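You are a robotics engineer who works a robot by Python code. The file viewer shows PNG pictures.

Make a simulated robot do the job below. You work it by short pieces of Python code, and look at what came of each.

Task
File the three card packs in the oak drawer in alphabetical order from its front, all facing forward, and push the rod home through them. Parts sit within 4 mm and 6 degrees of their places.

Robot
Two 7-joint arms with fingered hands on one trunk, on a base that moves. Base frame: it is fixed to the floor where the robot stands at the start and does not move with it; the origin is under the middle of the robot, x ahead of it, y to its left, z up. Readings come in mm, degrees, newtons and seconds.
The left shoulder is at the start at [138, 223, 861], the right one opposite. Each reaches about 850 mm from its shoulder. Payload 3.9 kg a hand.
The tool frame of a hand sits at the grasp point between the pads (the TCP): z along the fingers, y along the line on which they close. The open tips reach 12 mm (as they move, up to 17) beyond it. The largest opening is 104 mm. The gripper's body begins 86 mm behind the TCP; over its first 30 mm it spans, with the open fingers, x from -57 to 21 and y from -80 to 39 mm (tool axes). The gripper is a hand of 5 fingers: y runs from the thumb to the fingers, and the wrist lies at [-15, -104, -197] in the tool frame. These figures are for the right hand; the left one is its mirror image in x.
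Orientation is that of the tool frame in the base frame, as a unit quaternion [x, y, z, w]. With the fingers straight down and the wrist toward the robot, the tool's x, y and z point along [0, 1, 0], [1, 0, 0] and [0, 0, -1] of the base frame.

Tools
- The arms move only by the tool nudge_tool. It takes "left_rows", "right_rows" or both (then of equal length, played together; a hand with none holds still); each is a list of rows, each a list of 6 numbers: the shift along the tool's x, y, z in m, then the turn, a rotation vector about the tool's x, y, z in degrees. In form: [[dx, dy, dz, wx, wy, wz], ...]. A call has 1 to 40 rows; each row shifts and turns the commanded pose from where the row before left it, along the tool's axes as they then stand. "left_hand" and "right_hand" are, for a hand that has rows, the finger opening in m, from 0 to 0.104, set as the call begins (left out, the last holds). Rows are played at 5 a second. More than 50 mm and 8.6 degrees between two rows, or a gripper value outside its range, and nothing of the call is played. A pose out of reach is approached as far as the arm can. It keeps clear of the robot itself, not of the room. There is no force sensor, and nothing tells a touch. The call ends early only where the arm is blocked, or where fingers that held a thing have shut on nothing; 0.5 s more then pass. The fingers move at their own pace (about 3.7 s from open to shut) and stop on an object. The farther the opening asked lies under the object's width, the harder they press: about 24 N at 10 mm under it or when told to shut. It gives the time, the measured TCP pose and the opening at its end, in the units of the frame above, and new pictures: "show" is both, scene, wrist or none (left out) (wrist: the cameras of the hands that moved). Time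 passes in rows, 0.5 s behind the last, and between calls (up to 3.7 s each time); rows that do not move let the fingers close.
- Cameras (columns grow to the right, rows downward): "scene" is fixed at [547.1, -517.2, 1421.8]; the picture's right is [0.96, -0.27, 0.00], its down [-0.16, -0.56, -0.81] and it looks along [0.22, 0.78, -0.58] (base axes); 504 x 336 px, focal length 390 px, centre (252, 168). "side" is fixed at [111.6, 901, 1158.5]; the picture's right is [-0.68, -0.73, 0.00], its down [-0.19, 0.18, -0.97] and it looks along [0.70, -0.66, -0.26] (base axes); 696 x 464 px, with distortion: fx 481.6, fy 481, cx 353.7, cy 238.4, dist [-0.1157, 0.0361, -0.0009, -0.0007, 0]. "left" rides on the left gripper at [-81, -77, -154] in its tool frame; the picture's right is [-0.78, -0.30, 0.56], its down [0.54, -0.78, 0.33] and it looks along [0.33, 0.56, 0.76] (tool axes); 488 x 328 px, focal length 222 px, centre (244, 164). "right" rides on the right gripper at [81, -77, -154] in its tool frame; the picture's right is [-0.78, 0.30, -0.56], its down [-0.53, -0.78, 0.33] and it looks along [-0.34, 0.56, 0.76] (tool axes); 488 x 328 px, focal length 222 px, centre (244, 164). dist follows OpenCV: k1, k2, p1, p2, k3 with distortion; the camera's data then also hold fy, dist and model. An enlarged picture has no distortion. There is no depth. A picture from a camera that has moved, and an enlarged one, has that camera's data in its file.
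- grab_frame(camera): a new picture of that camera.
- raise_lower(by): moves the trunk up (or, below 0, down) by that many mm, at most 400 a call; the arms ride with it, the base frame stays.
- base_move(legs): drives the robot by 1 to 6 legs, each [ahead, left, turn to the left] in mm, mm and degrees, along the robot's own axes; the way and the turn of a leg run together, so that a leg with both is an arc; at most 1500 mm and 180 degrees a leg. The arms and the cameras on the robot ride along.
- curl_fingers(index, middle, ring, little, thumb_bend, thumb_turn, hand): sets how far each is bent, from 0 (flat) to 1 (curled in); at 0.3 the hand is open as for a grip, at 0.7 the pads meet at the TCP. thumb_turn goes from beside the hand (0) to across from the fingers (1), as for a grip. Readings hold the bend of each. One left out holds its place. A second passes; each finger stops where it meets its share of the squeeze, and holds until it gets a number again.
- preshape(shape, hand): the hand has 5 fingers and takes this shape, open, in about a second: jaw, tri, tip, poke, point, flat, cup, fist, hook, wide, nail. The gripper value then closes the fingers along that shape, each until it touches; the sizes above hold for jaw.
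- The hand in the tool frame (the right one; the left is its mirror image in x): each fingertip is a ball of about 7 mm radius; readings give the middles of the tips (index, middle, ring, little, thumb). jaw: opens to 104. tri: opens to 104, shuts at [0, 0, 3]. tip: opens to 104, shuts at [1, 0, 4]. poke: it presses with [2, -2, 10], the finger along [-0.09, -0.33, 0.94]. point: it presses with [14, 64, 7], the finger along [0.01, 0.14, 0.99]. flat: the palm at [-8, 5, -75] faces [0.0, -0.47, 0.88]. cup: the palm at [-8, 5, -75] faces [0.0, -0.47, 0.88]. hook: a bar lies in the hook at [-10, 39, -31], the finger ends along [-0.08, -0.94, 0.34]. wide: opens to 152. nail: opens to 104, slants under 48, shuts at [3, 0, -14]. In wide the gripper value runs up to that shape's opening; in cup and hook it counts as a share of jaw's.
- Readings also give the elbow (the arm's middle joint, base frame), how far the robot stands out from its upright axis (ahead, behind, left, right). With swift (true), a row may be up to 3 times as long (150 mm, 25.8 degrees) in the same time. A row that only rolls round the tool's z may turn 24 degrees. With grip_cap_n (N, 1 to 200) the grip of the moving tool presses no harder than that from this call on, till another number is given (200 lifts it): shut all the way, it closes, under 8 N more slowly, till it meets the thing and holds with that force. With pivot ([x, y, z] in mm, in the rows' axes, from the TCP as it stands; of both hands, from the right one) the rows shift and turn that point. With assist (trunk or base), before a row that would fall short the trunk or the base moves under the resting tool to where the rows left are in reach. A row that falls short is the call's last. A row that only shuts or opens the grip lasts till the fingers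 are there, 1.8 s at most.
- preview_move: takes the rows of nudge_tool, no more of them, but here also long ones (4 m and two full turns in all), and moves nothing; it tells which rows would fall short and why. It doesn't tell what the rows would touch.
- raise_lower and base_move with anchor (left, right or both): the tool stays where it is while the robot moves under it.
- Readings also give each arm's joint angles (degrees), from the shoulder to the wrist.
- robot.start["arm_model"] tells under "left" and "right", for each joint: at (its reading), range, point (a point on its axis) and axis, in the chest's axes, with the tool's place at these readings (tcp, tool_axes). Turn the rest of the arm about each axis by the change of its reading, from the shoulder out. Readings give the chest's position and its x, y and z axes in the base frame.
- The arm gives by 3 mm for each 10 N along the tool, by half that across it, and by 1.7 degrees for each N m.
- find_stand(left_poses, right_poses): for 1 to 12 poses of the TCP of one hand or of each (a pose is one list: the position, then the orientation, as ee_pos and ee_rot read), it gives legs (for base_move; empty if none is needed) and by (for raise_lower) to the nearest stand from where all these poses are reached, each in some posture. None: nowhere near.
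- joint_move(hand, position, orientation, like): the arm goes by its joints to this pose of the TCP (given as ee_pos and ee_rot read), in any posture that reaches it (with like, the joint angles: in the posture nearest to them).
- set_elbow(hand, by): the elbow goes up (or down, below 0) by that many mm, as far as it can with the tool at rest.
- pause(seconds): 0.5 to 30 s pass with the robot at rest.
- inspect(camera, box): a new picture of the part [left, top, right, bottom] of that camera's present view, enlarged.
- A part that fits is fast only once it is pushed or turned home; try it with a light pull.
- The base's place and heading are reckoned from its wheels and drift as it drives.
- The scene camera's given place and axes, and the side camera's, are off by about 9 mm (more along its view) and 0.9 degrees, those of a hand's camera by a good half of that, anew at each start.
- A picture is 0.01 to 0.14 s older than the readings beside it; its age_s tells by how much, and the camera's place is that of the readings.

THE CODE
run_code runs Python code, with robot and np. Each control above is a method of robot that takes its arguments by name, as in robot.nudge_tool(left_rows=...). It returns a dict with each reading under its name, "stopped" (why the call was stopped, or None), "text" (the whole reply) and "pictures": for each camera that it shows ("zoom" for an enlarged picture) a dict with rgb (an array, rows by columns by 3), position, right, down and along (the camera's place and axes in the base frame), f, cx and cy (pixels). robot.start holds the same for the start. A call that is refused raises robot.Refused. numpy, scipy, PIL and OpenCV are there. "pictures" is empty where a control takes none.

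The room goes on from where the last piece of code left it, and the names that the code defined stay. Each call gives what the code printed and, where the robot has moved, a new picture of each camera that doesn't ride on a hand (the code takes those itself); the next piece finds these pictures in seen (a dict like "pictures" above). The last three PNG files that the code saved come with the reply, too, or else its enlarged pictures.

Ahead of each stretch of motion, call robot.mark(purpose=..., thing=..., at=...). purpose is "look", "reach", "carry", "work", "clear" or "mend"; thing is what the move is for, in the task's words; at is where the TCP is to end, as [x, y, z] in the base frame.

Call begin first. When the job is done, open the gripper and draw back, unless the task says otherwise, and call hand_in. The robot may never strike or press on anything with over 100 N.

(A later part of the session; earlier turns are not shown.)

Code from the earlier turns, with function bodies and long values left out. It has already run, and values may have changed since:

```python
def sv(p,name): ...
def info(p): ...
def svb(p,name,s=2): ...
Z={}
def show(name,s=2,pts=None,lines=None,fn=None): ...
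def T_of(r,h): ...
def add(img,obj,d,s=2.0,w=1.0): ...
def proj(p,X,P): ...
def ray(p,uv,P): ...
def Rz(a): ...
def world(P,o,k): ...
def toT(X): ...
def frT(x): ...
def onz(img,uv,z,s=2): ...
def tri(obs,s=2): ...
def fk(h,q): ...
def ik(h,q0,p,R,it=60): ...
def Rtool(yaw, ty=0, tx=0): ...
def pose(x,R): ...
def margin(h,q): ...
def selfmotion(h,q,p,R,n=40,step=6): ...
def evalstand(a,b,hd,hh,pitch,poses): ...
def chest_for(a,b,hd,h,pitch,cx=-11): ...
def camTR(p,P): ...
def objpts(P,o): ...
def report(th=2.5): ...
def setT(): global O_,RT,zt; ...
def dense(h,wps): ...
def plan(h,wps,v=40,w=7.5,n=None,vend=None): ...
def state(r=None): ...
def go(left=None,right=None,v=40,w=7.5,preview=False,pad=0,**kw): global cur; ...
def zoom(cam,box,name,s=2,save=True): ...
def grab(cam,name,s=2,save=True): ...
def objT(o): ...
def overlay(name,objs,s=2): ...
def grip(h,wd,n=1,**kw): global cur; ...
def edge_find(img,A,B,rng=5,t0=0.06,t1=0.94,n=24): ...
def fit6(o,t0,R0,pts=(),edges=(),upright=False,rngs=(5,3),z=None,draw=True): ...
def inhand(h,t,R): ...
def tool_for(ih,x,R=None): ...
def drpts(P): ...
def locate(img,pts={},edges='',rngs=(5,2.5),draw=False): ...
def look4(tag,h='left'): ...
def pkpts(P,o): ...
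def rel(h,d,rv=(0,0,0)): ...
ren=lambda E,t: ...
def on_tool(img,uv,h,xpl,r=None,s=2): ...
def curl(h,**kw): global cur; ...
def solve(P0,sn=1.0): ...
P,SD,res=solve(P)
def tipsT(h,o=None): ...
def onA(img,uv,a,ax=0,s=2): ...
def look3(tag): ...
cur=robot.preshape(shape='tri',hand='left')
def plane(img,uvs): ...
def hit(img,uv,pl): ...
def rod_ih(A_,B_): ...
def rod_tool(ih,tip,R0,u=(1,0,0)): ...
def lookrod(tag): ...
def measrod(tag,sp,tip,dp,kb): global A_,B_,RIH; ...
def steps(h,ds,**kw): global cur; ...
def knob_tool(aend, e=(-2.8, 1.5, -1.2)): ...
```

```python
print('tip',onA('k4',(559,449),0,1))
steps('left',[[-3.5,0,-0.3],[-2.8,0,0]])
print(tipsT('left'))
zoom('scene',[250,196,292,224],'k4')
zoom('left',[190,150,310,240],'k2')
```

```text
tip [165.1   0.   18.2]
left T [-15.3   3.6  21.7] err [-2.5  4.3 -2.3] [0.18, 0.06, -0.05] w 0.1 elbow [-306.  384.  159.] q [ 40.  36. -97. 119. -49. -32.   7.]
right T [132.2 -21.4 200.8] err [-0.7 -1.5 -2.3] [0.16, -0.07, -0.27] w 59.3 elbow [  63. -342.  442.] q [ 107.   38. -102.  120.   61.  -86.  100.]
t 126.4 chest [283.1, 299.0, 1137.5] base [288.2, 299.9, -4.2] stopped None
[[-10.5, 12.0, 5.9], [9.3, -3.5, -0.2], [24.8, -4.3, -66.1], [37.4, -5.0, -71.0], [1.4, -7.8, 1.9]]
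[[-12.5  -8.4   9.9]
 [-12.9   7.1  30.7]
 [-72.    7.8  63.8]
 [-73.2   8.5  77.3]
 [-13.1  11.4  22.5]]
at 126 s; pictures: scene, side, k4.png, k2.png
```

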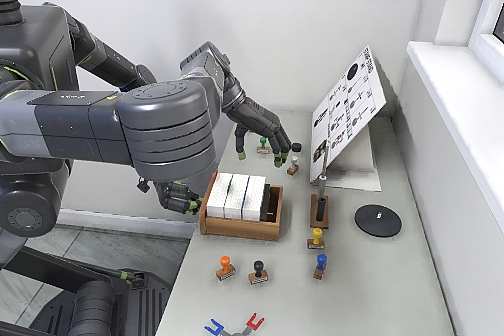

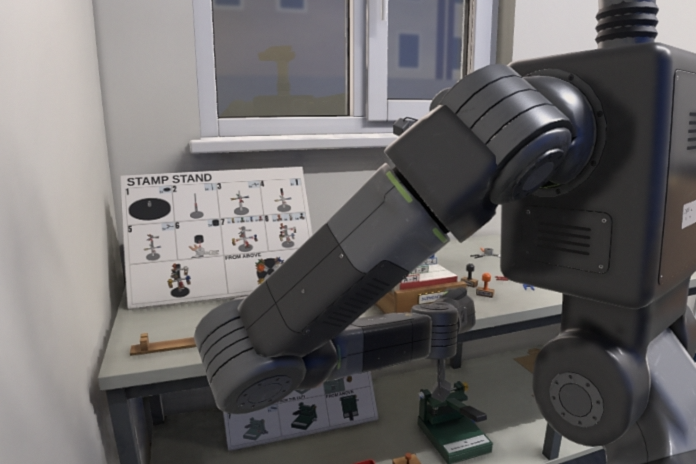

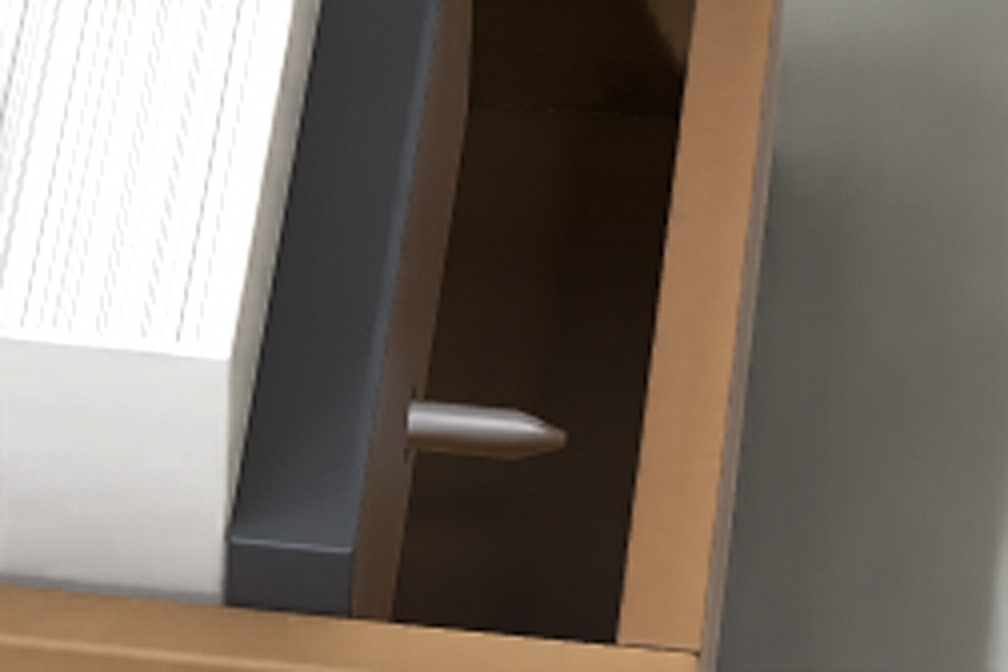

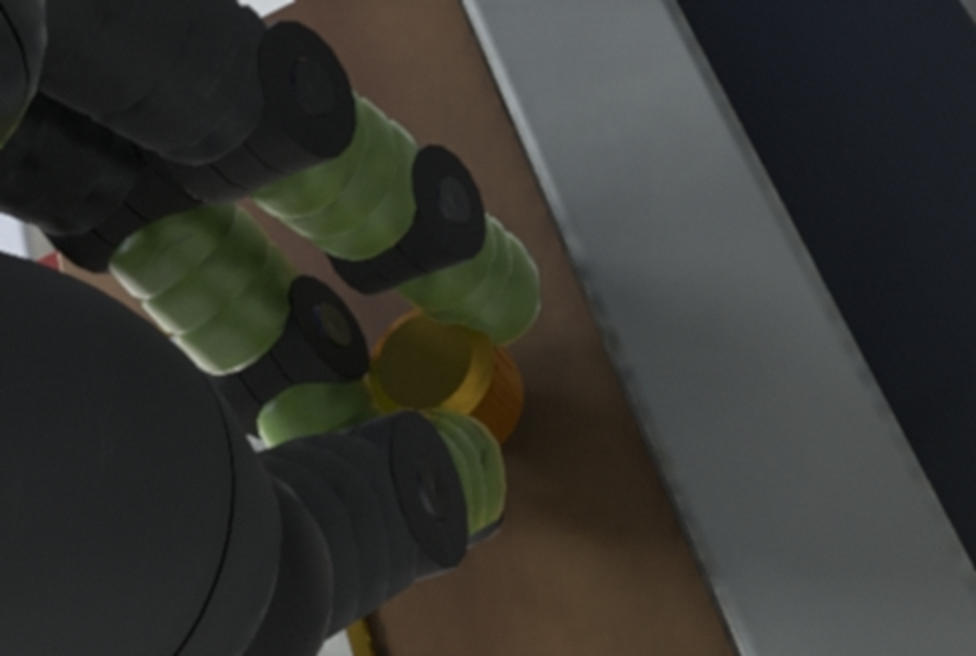

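```python
print('tip',onA('k4',(566,437),0,1),'follower',onA('k4',(410,425),0,1))
steps('left',[[-2.5,0,0]])
print(tipsT('left'))
zoom('scene',[250,196,292,224],'k4')
zoom('left',[190,150,310,240],'k2')
zoom('scene',[165,170,291,254],'k3')
```

```text
tip [165.7  -0.   19.9] follower [149.8   0.   19.3]
left T [-16.3   2.7  23.1] err [-1.   3.4 -0.9] [0.18, 0.06, -0.05] w 0.1 elbow [-309.  383.  159.] q [ 40.  36. -97. 119. -49. -32.   7.]
right T [132.3 -21.5 200.8] err [-0.7 -1.6 -2.3] [0.16, -0.07, -0.27] w 59.3 elbow [  63. -342.  442.] q [ 107.   38. -102.  120.   61.  -86.  100.]
t 126.9 chest [283.1, 298.9, 1137.5] base [288.2, 299.9, -4.2] stopped None
[[-10.5, 12.0, 5.9], [9.3, -3.5, -0.2], [24.8, -4.3, -66.1], [37.4, -5.0, -71.0], [1.4, -7.8, 1.9]]
[[-13.6  -9.2  11.3]
 [-13.9   6.2  32.1]
 [-73.    6.9  65.2]
 [-74.2   7.6  78.7]
 [-14.1  10.5  23.9]]
at 127 s; pictures: scene, side, k4.png, k2.png, k3.png
```

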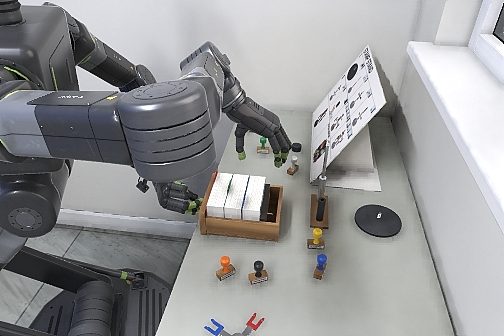

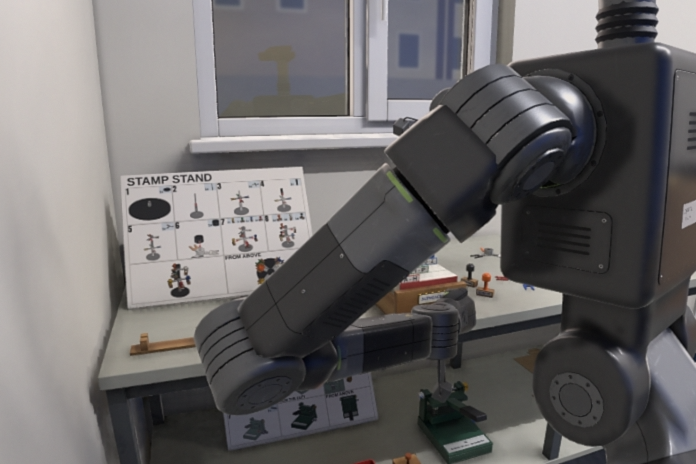

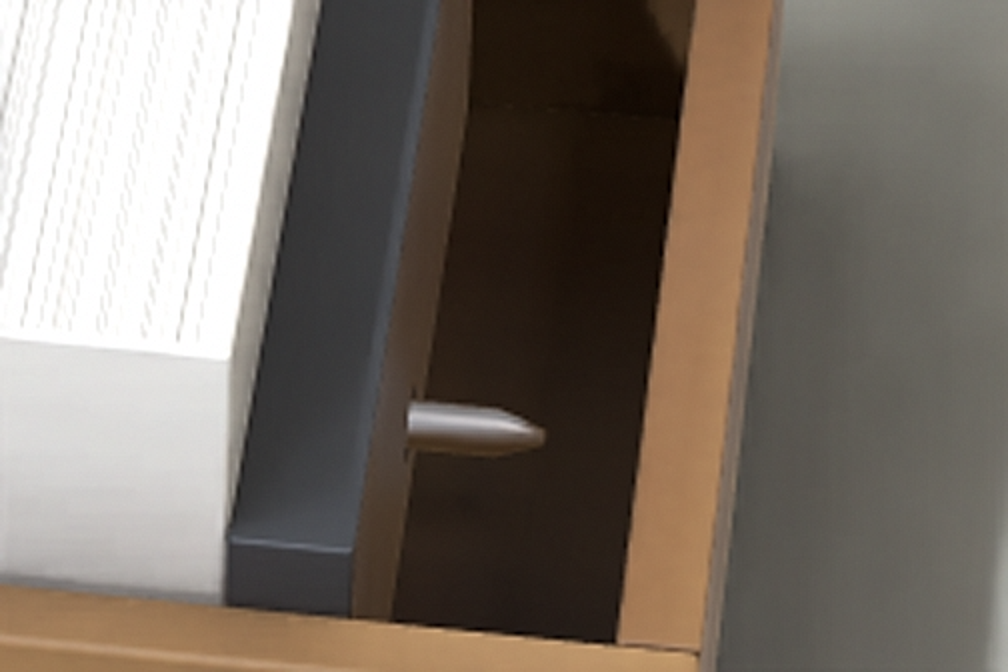

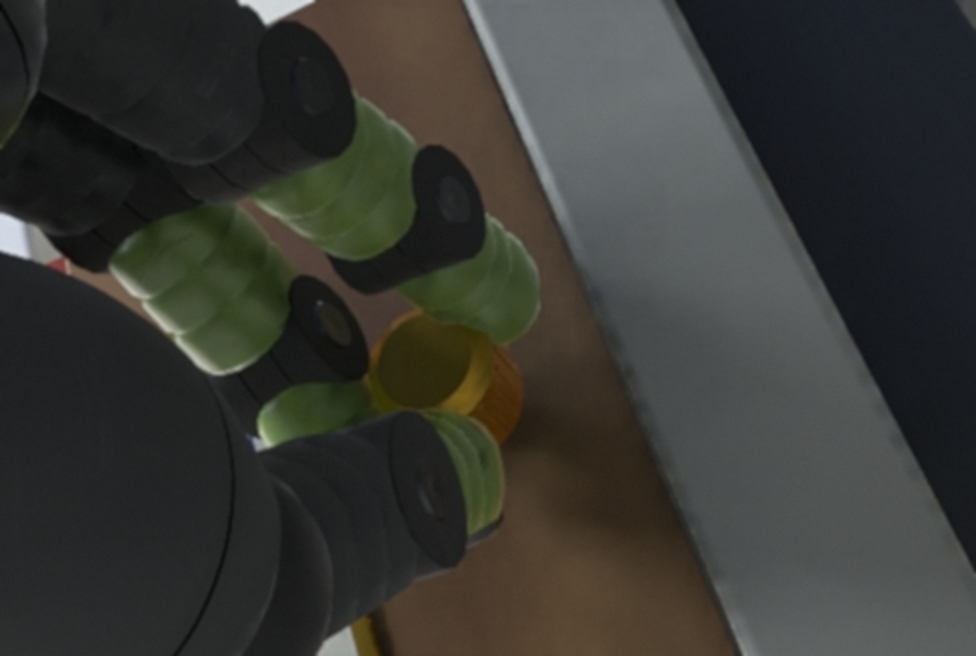

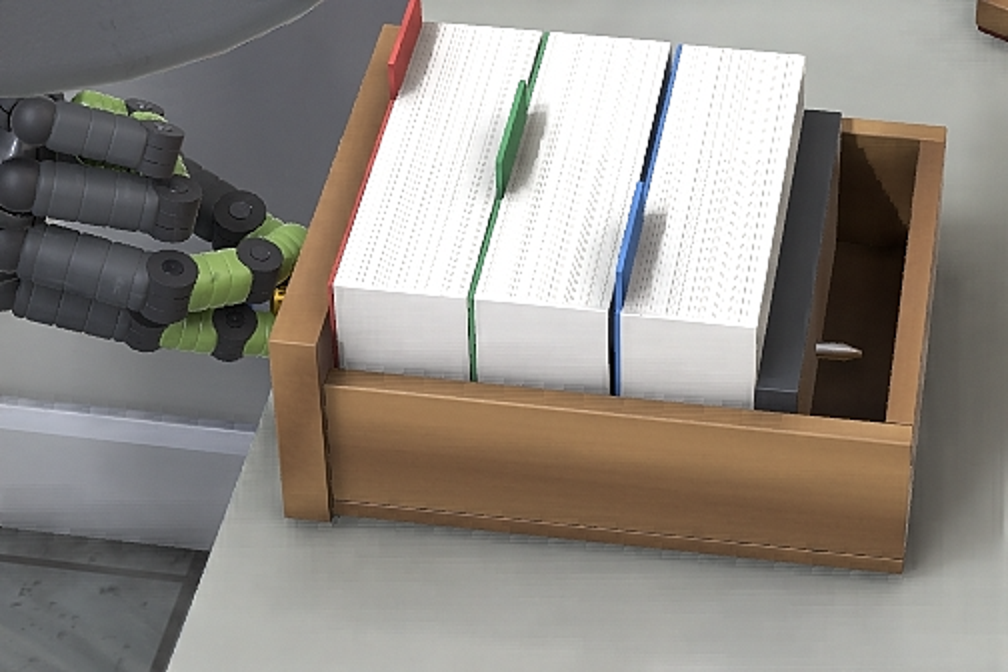

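```python
print('tip',onA('k4',(545,434),0,1))
zoom('scene',[188,199,212,215],'k6')
zoom('scene',[260,206,284,222],'k7')
zoom('right',[0,250,117,328],'k8')
t,R=camTR(Z['k8'],P); print(toT(t))
for a in (0,-10,-18): print(proj(Z['k5'],frT(np.array([a,0,19.8])),P))
```

```text
tip [163.6   0.   20. ]
[ 51.4  51.3 354.3]
[ 92.3 324.7]
[ 85.2 335.4]
[ 79.2 344.4]
at 127 s; pictures: k6.png, k7.png, k8.png
```

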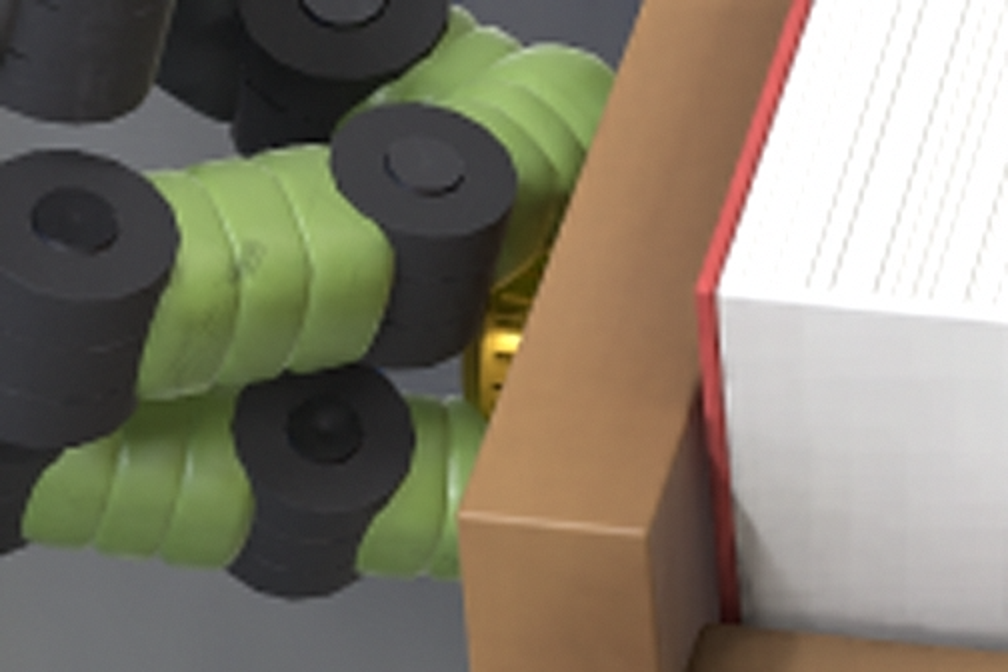

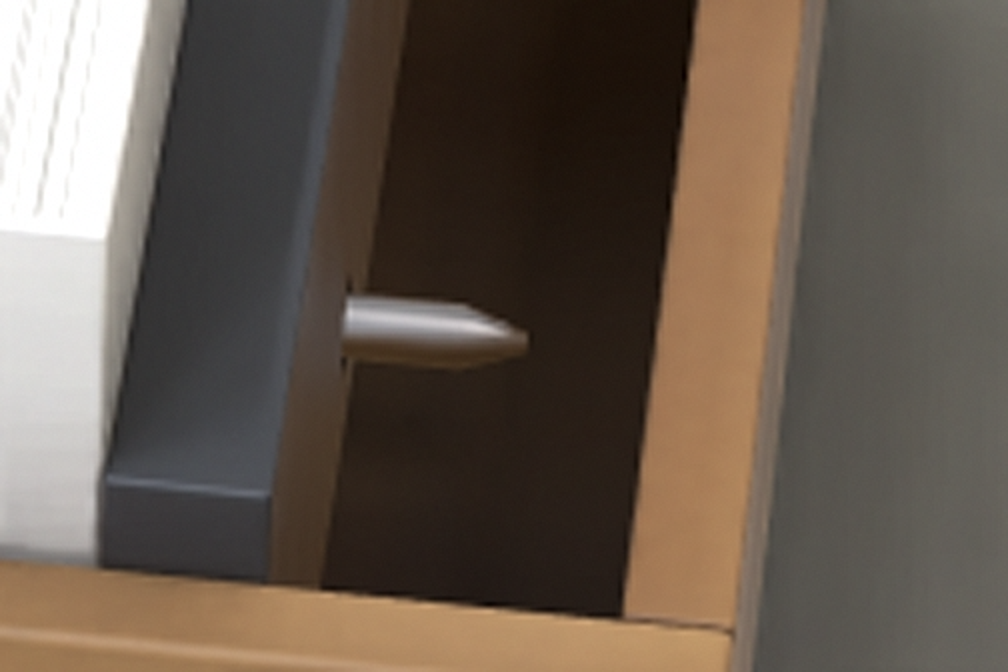

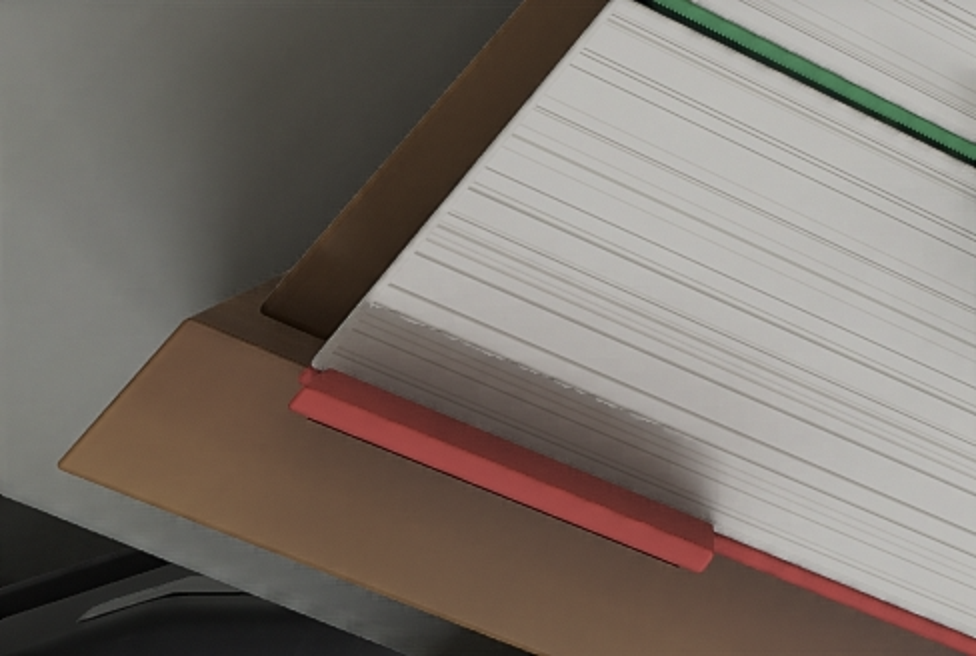

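```python
print('end then',onA('k1',(339,345),0,1),'base then',onA('k1',(549,323),0,1))
print('end now',onA('k6',(463,372),0,1))
print('front corner then',onA('k1',(505,478),71,2),'now',onA('k6',(461,514),71,2))
print('front edge then',onA('k1',(684,0),71,2),'now',onA('k6',(644,0),71,2))
print('tip',onA('k7',(528,342),0,1),onA('k7',(347,325),0,1))
```

```text
end then [-39.6   0.   14.6] base then [-19.9   0.   19.8]
end now [-22.6   0.   14.2]
front corner then [ -0.4 -75.   71. ] now [  1.4 -76.4  71. ]
front edge then [ -0.8 -13.9  71. ] now [  0.5 -19.4  71. ]
tip [163.7   0.   19.7] [149.8  -0.   19.5]
at 127 s; pictures: none, as the robot has not moved
```

```python
robot.mark(purpose='work',thing='rod',at=[float(x) for x in frT(np.array([-13,3,22.5]))])
steps('left',[[3,0,0],[2.2,0,0],[1.5,0,0]])
print(tipsT('left'))
zoom('scene',[260,206,284,222],'k7')
zoom('left',[190,150,310,240],'k2')
zoom('scene',[188,199,212,215],'k6')
print(cur['right_fingertips'])
```

```text
left T [-12.9   3.2  23.2] err [-4.3  3.9 -0.8] [0.11, 0.05, 0.04] w 0.1 elbow [-304.  383.  160.] q [ 40.  36. -97. 118. -48. -32.   7.]
right T [132.  -20.5 201. ] err [-0.9 -0.6 -2.1] [0.16, -0.07, -0.27] w 59.3 elbow [  63. -342.  442.] q [ 107.   38. -102.  120.   61.  -86.  100.]
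t 128.0 chest [282.4, 301.6, 1138.5] base [288.0, 300.1, -4.2] stopped None
[[-12.5, 11.8, 5.6], [9.3, -3.5, -0.2], [24.8, -4.3, -66.1], [37.4, -5.0, -71.0], [1.4, -7.8, 1.9]]
[[-11.   -8.5   9.6]
 [-10.6   6.7  32.2]
 [-69.6   7.4  65.3]
 [-70.8   8.1  78.7]
 [-10.7  11.   24. ]]
[[5.6, 37.0, 5.1], [-11.1, 37.6, 4.2], [-27.2, 37.3, 0.2], [-42.1, 40.4, -12.0], [0.6, -38.3, 2.4]]
at 128 s; pictures: scene, side, k7.png, k2.png, k6.png
```

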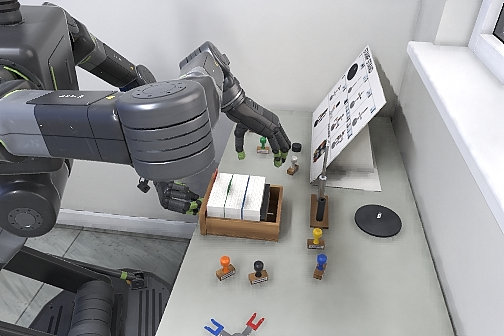

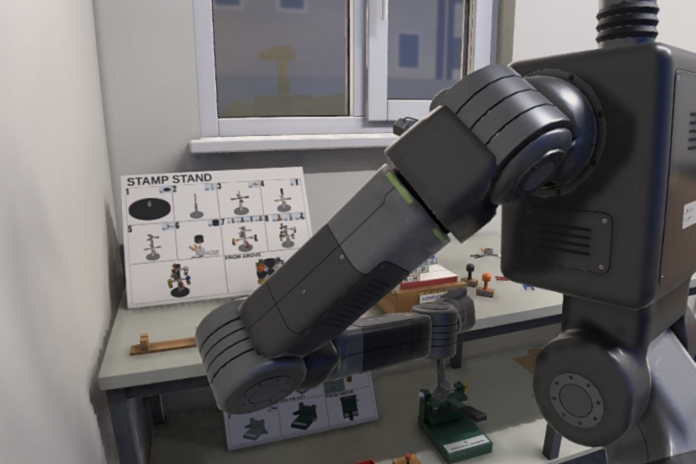

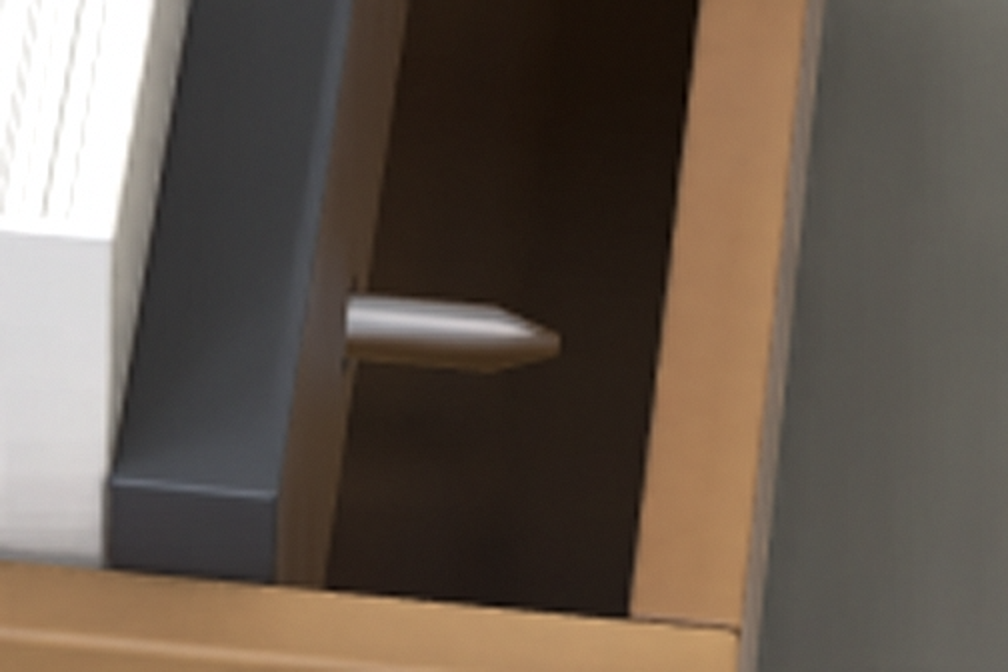

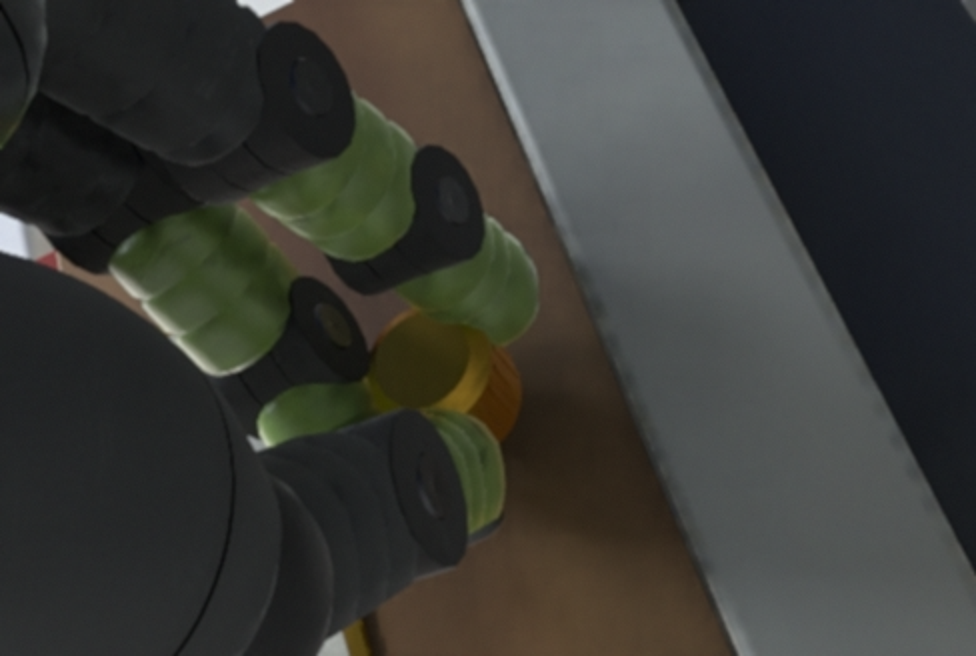

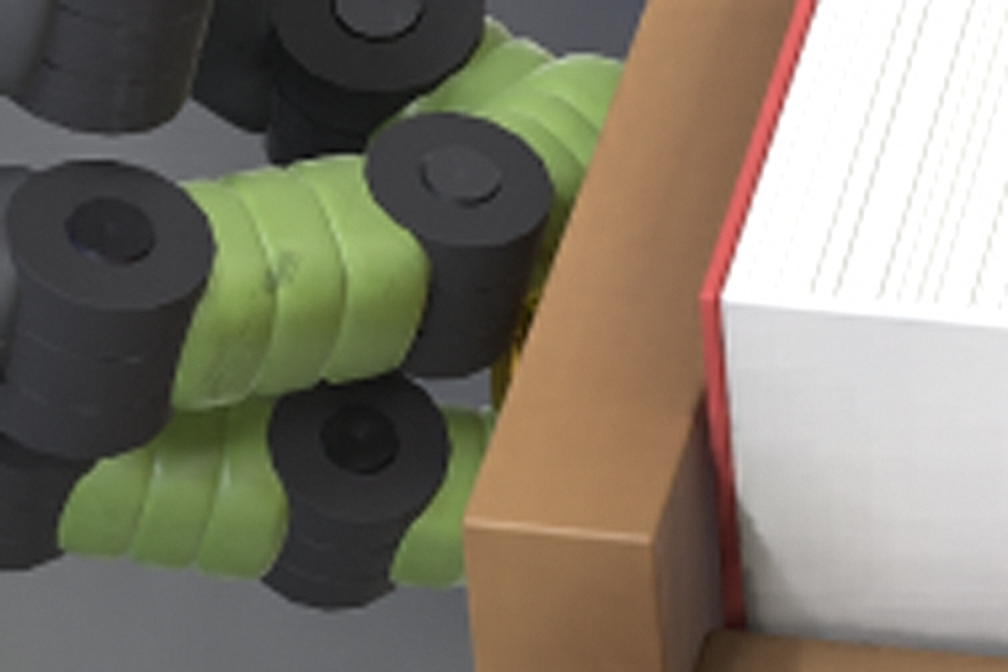

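```python
print('tip',onA('k7',(560,345),0,1),onA('k7',(350,325),0,1))
robot.mark(purpose='clear',thing='rod',at=[float(x) for x in frT(np.array([-120,20,40]))])
steps('left',[[0,0,0],[0,0,0],[-0.5,-0.5,0],[-1,-1,0],[-1.5,-0.5,0.5]],left_hand=0.032)
print(tipsT('left'))
zoom('scene',[260,206,284,222],'k7')
zoom('left',[190,150,310,240],'k2')
zoom('scene',[180,195,216,219],'k1b')
```

```text
tip [166.2   0.   19.7] [150.    0.   19.5]
left T [-12.7  -1.6  23.1] err [-1.1  1.1 -1.4] [0.04, -0.04, -0.05] w 30.6 elbow [-305.  377.  157.] q [ 40.  36. -97. 118. -48. -33.   7.]
right T [131.5 -20.9 201.3] err [-1.4 -0.9 -1.8] [0.16, -0.07, -0.27] w 59.3 elbow [  63. -342.  442.] q [ 107.   38. -102.  120.   61.  -86.  100.]
t 130.6 chest [282.7, 299.7, 1140.1] base [288.1, 300.0, -4.2] stopped None
[[-8.5, 22.9, 4.3], [9.3, 23.2, 4.2], [24.4, -7.2, -54.8], [36.8, -8.0, -61.9], [-0.2, -24.4, 3.4]]
[[-10.9 -24.5  13.7]
 [ -6.1 -24.8  30.8]
 [-58.7   5.6  61.6]
 [-62.1   6.4  75.5]
 [ -9.5  22.8  21.9]]
at 131 s; pictures: scene, side, k7.png, k2.png, k1b.png
```

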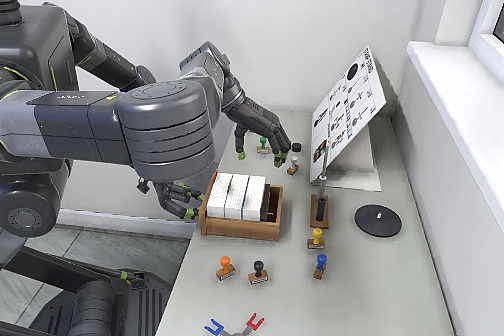

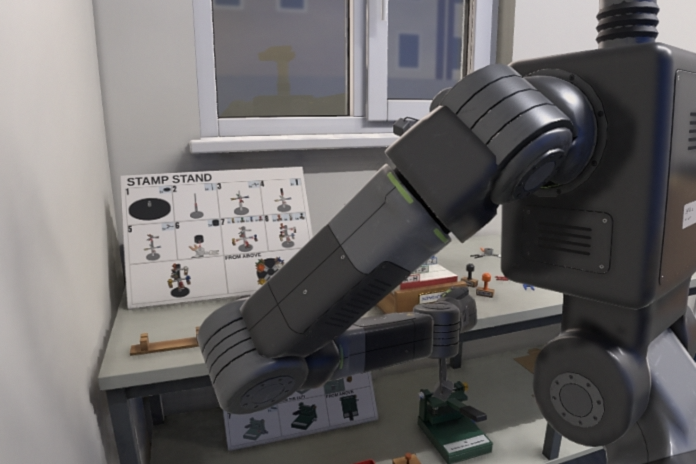

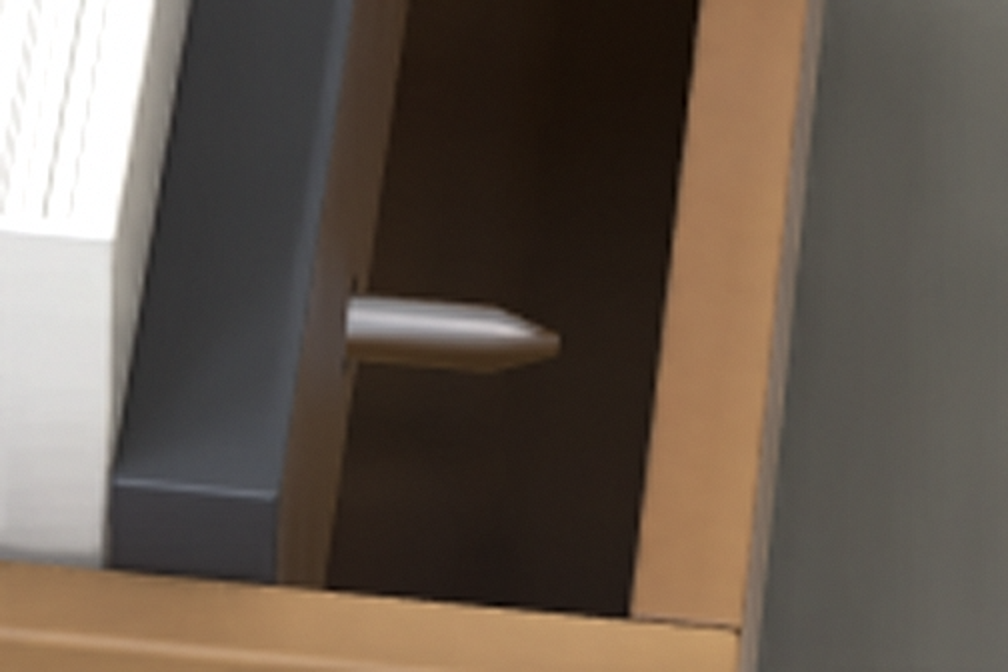

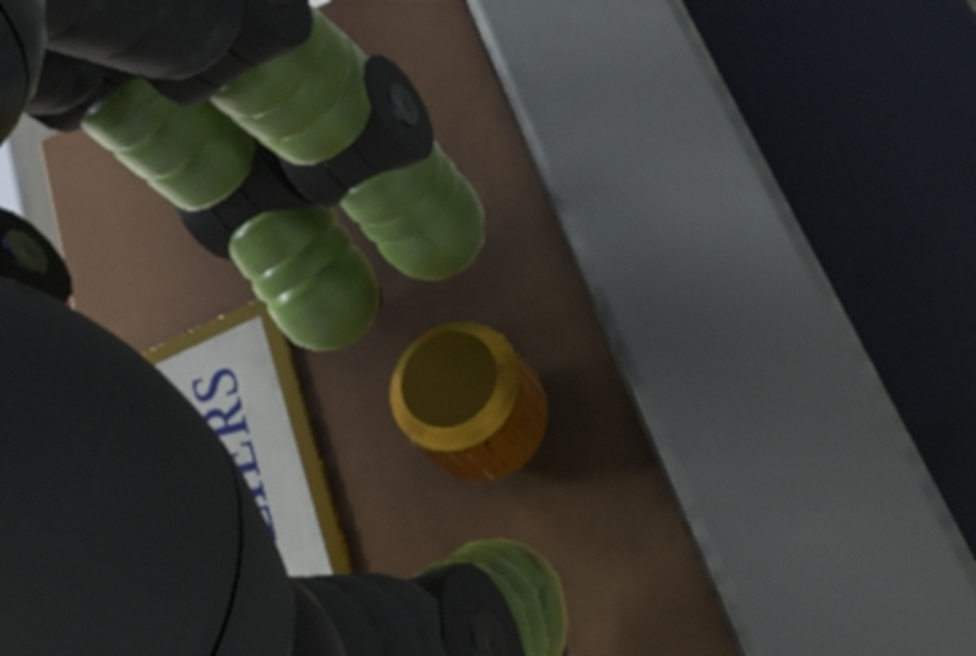

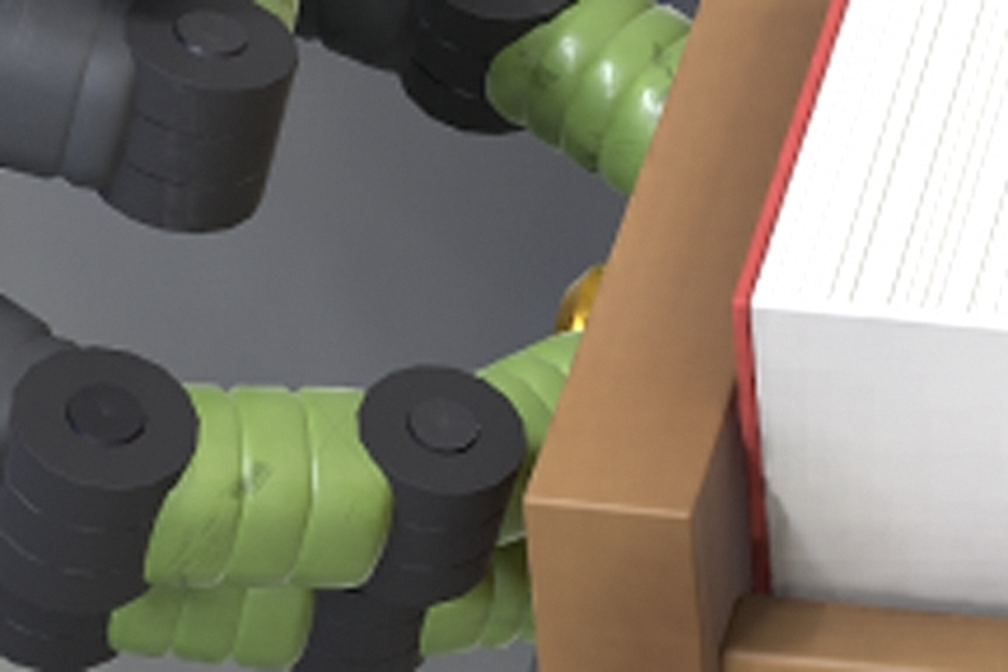

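```python
w1=rel('left',[-25,0,0]); w2=rel('left',[-130,0,-5])
robot.mark(purpose='clear',thing='rod',at=[float(x) for x in w2[0]])
go(left=[w1,w2],v=28,left_hand=0.06)
zoom('scene',[165,170,291,254],'f1')
zoom('side',[380,250,516,340],'f2')
grab('left','f3')
```

```text
7 rows
left T [-145.3   -0.5   19.2] err [-3.6  2.2 -0.3] [0.04, -0.04, -0.05] w 61.3 elbow [-394.  394.  152.] q [  25.   45. -104.  129.  -69.  -40.    8.]
right T [131.  -20.8 201.6] err [-2.  -0.9 -1.5] [0.25, -0.12, -0.27] w 59.3 elbow [  63. -342.  442.] q [ 107.   38. -102.  120.   61.  -86.  100.]
t 133.2 chest [282.2, 300.0, 1139.7] base [288.1, 300.0, -4.2] stopped None
at 133 s; pictures: scene, side, f1.png, f2.png, f3.png
```

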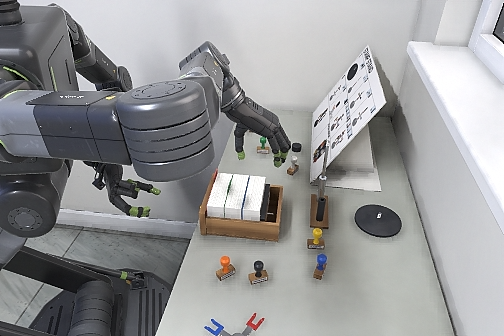

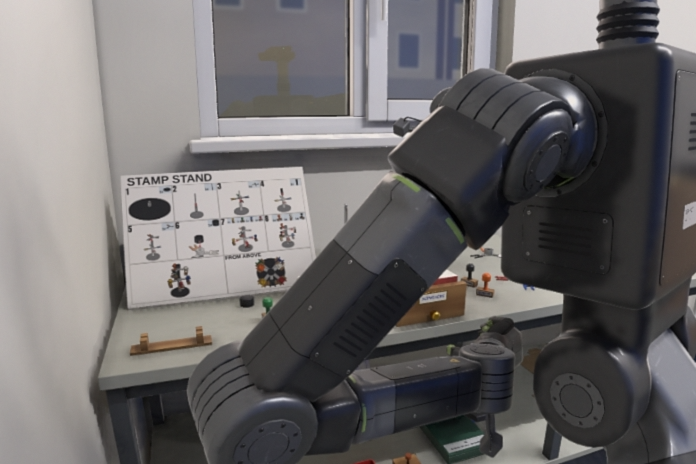

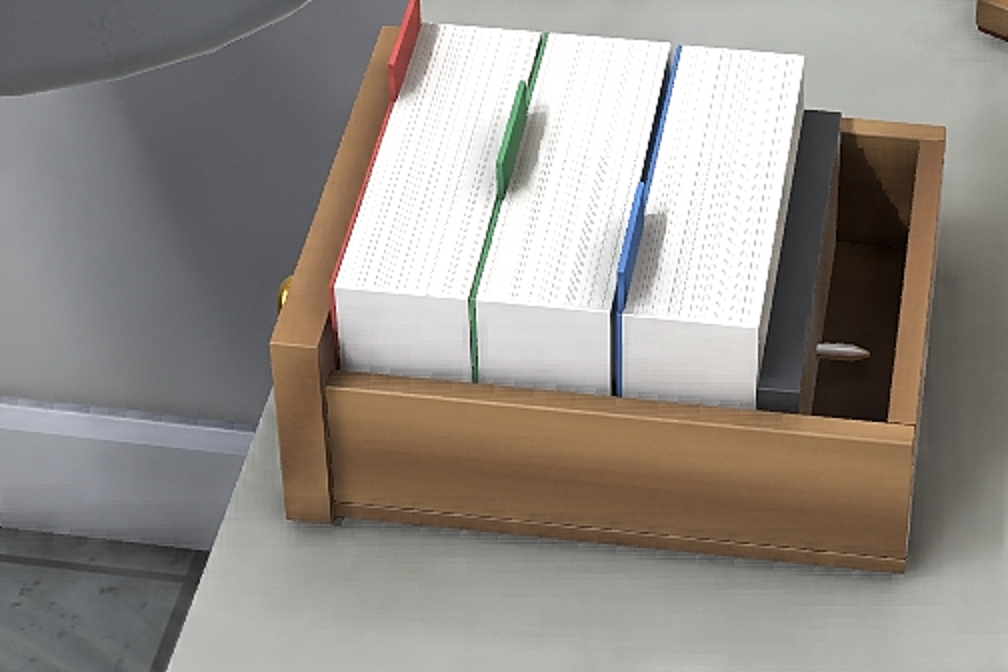

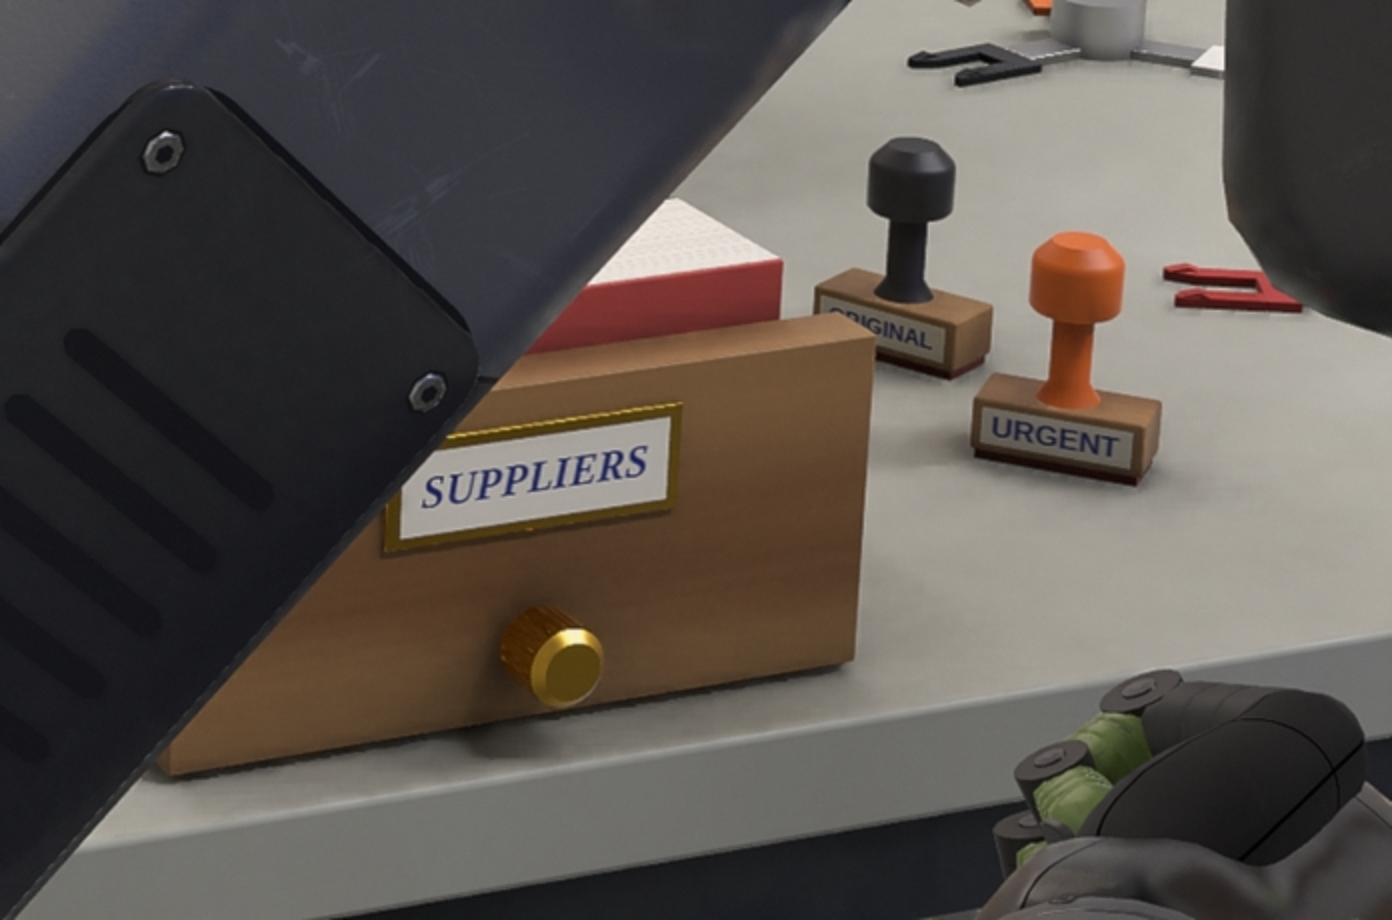

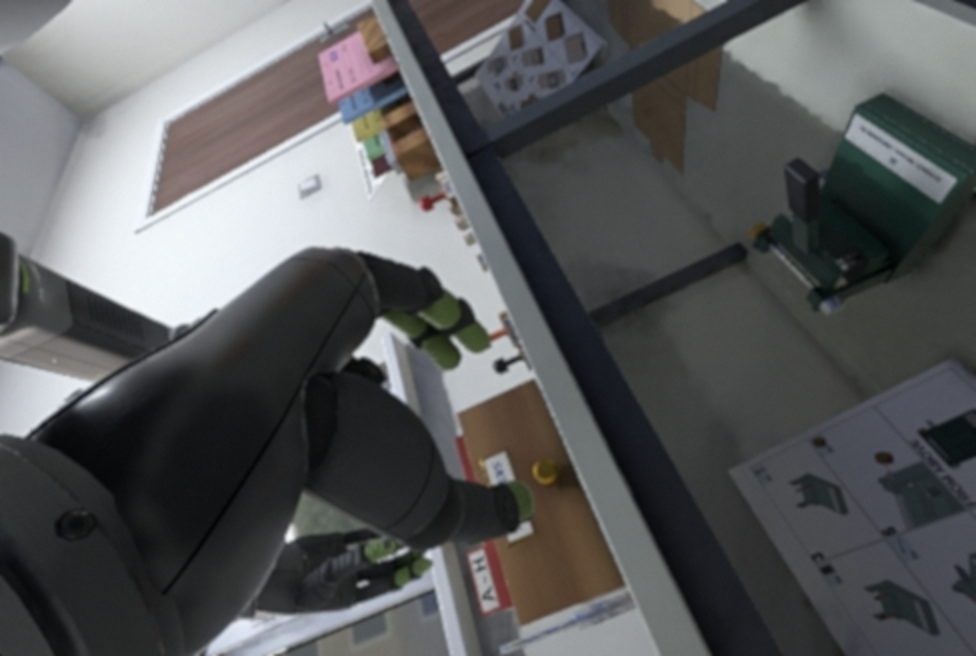

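```python
print(tipsT('right')); print(tipsT('left'))
zoom('scene',[260,206,284,222],'k7')
zoom('right',[0,140,280,328],'f4')
zoom('scene',[150,100,450,300],'f5')
```

```text
[[167.3 -12.1 196.2]
 [169.3 -28.7 197.2]
 [170.4 -44.8 201.2]
 [174.8 -59.3 213.4]
 [ 92.7 -23.4 199.4]]
[[-143.5  -36.3    8.9]
 [-139.4  -37.9   25.7]
 [-191.2    6.7   57.7]
 [-194.6    7.5   71.6]
 [-141.7   37.4   17.6]]
at 133 s; pictures: k7.png, f4.png, f5.png
```

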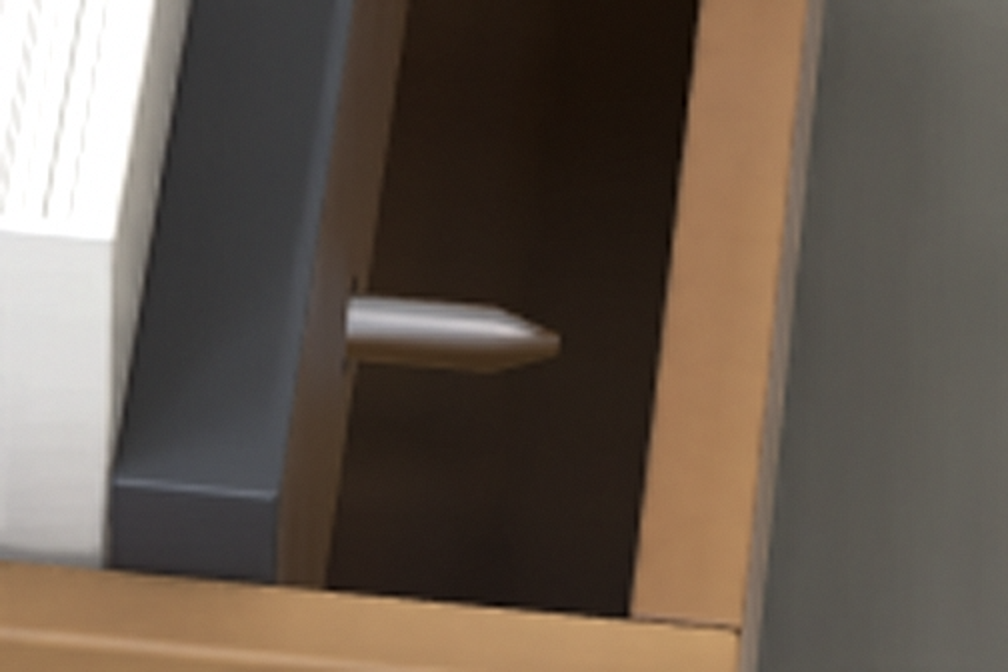

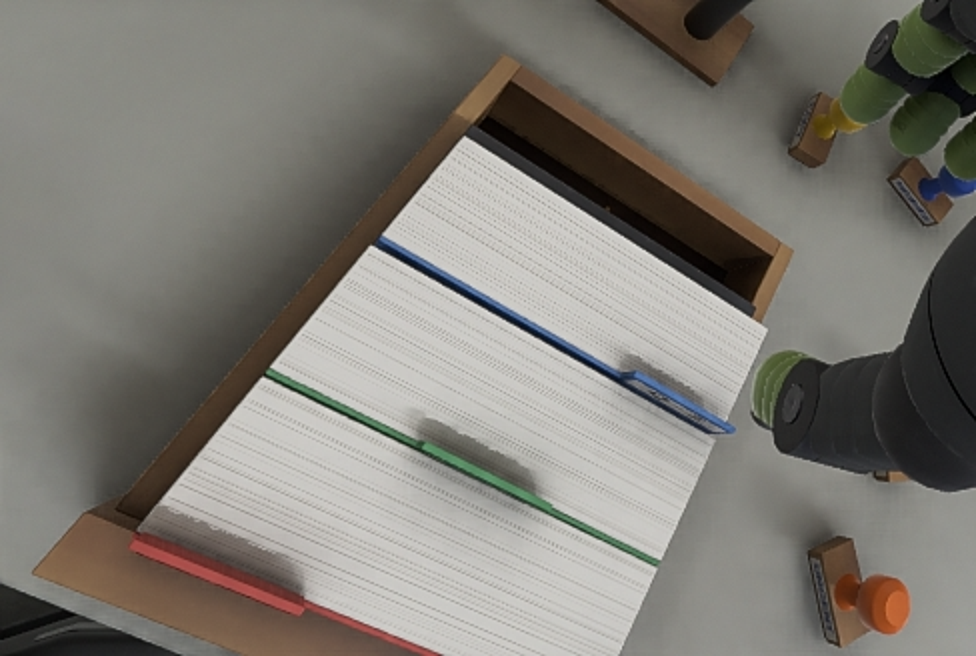

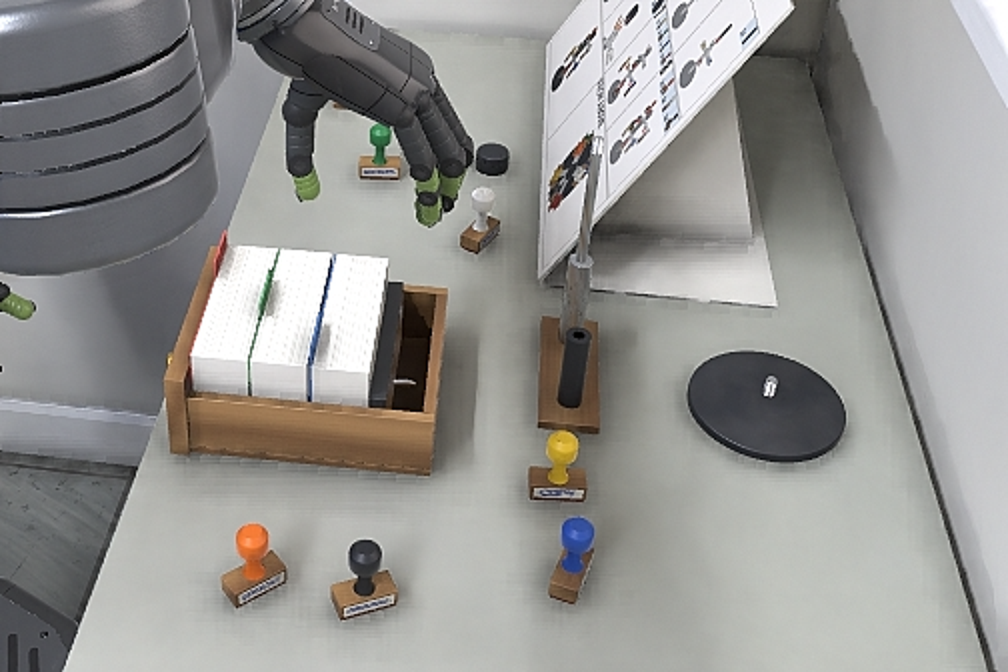

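Request:
hand_in()

```text
Handed in.
```

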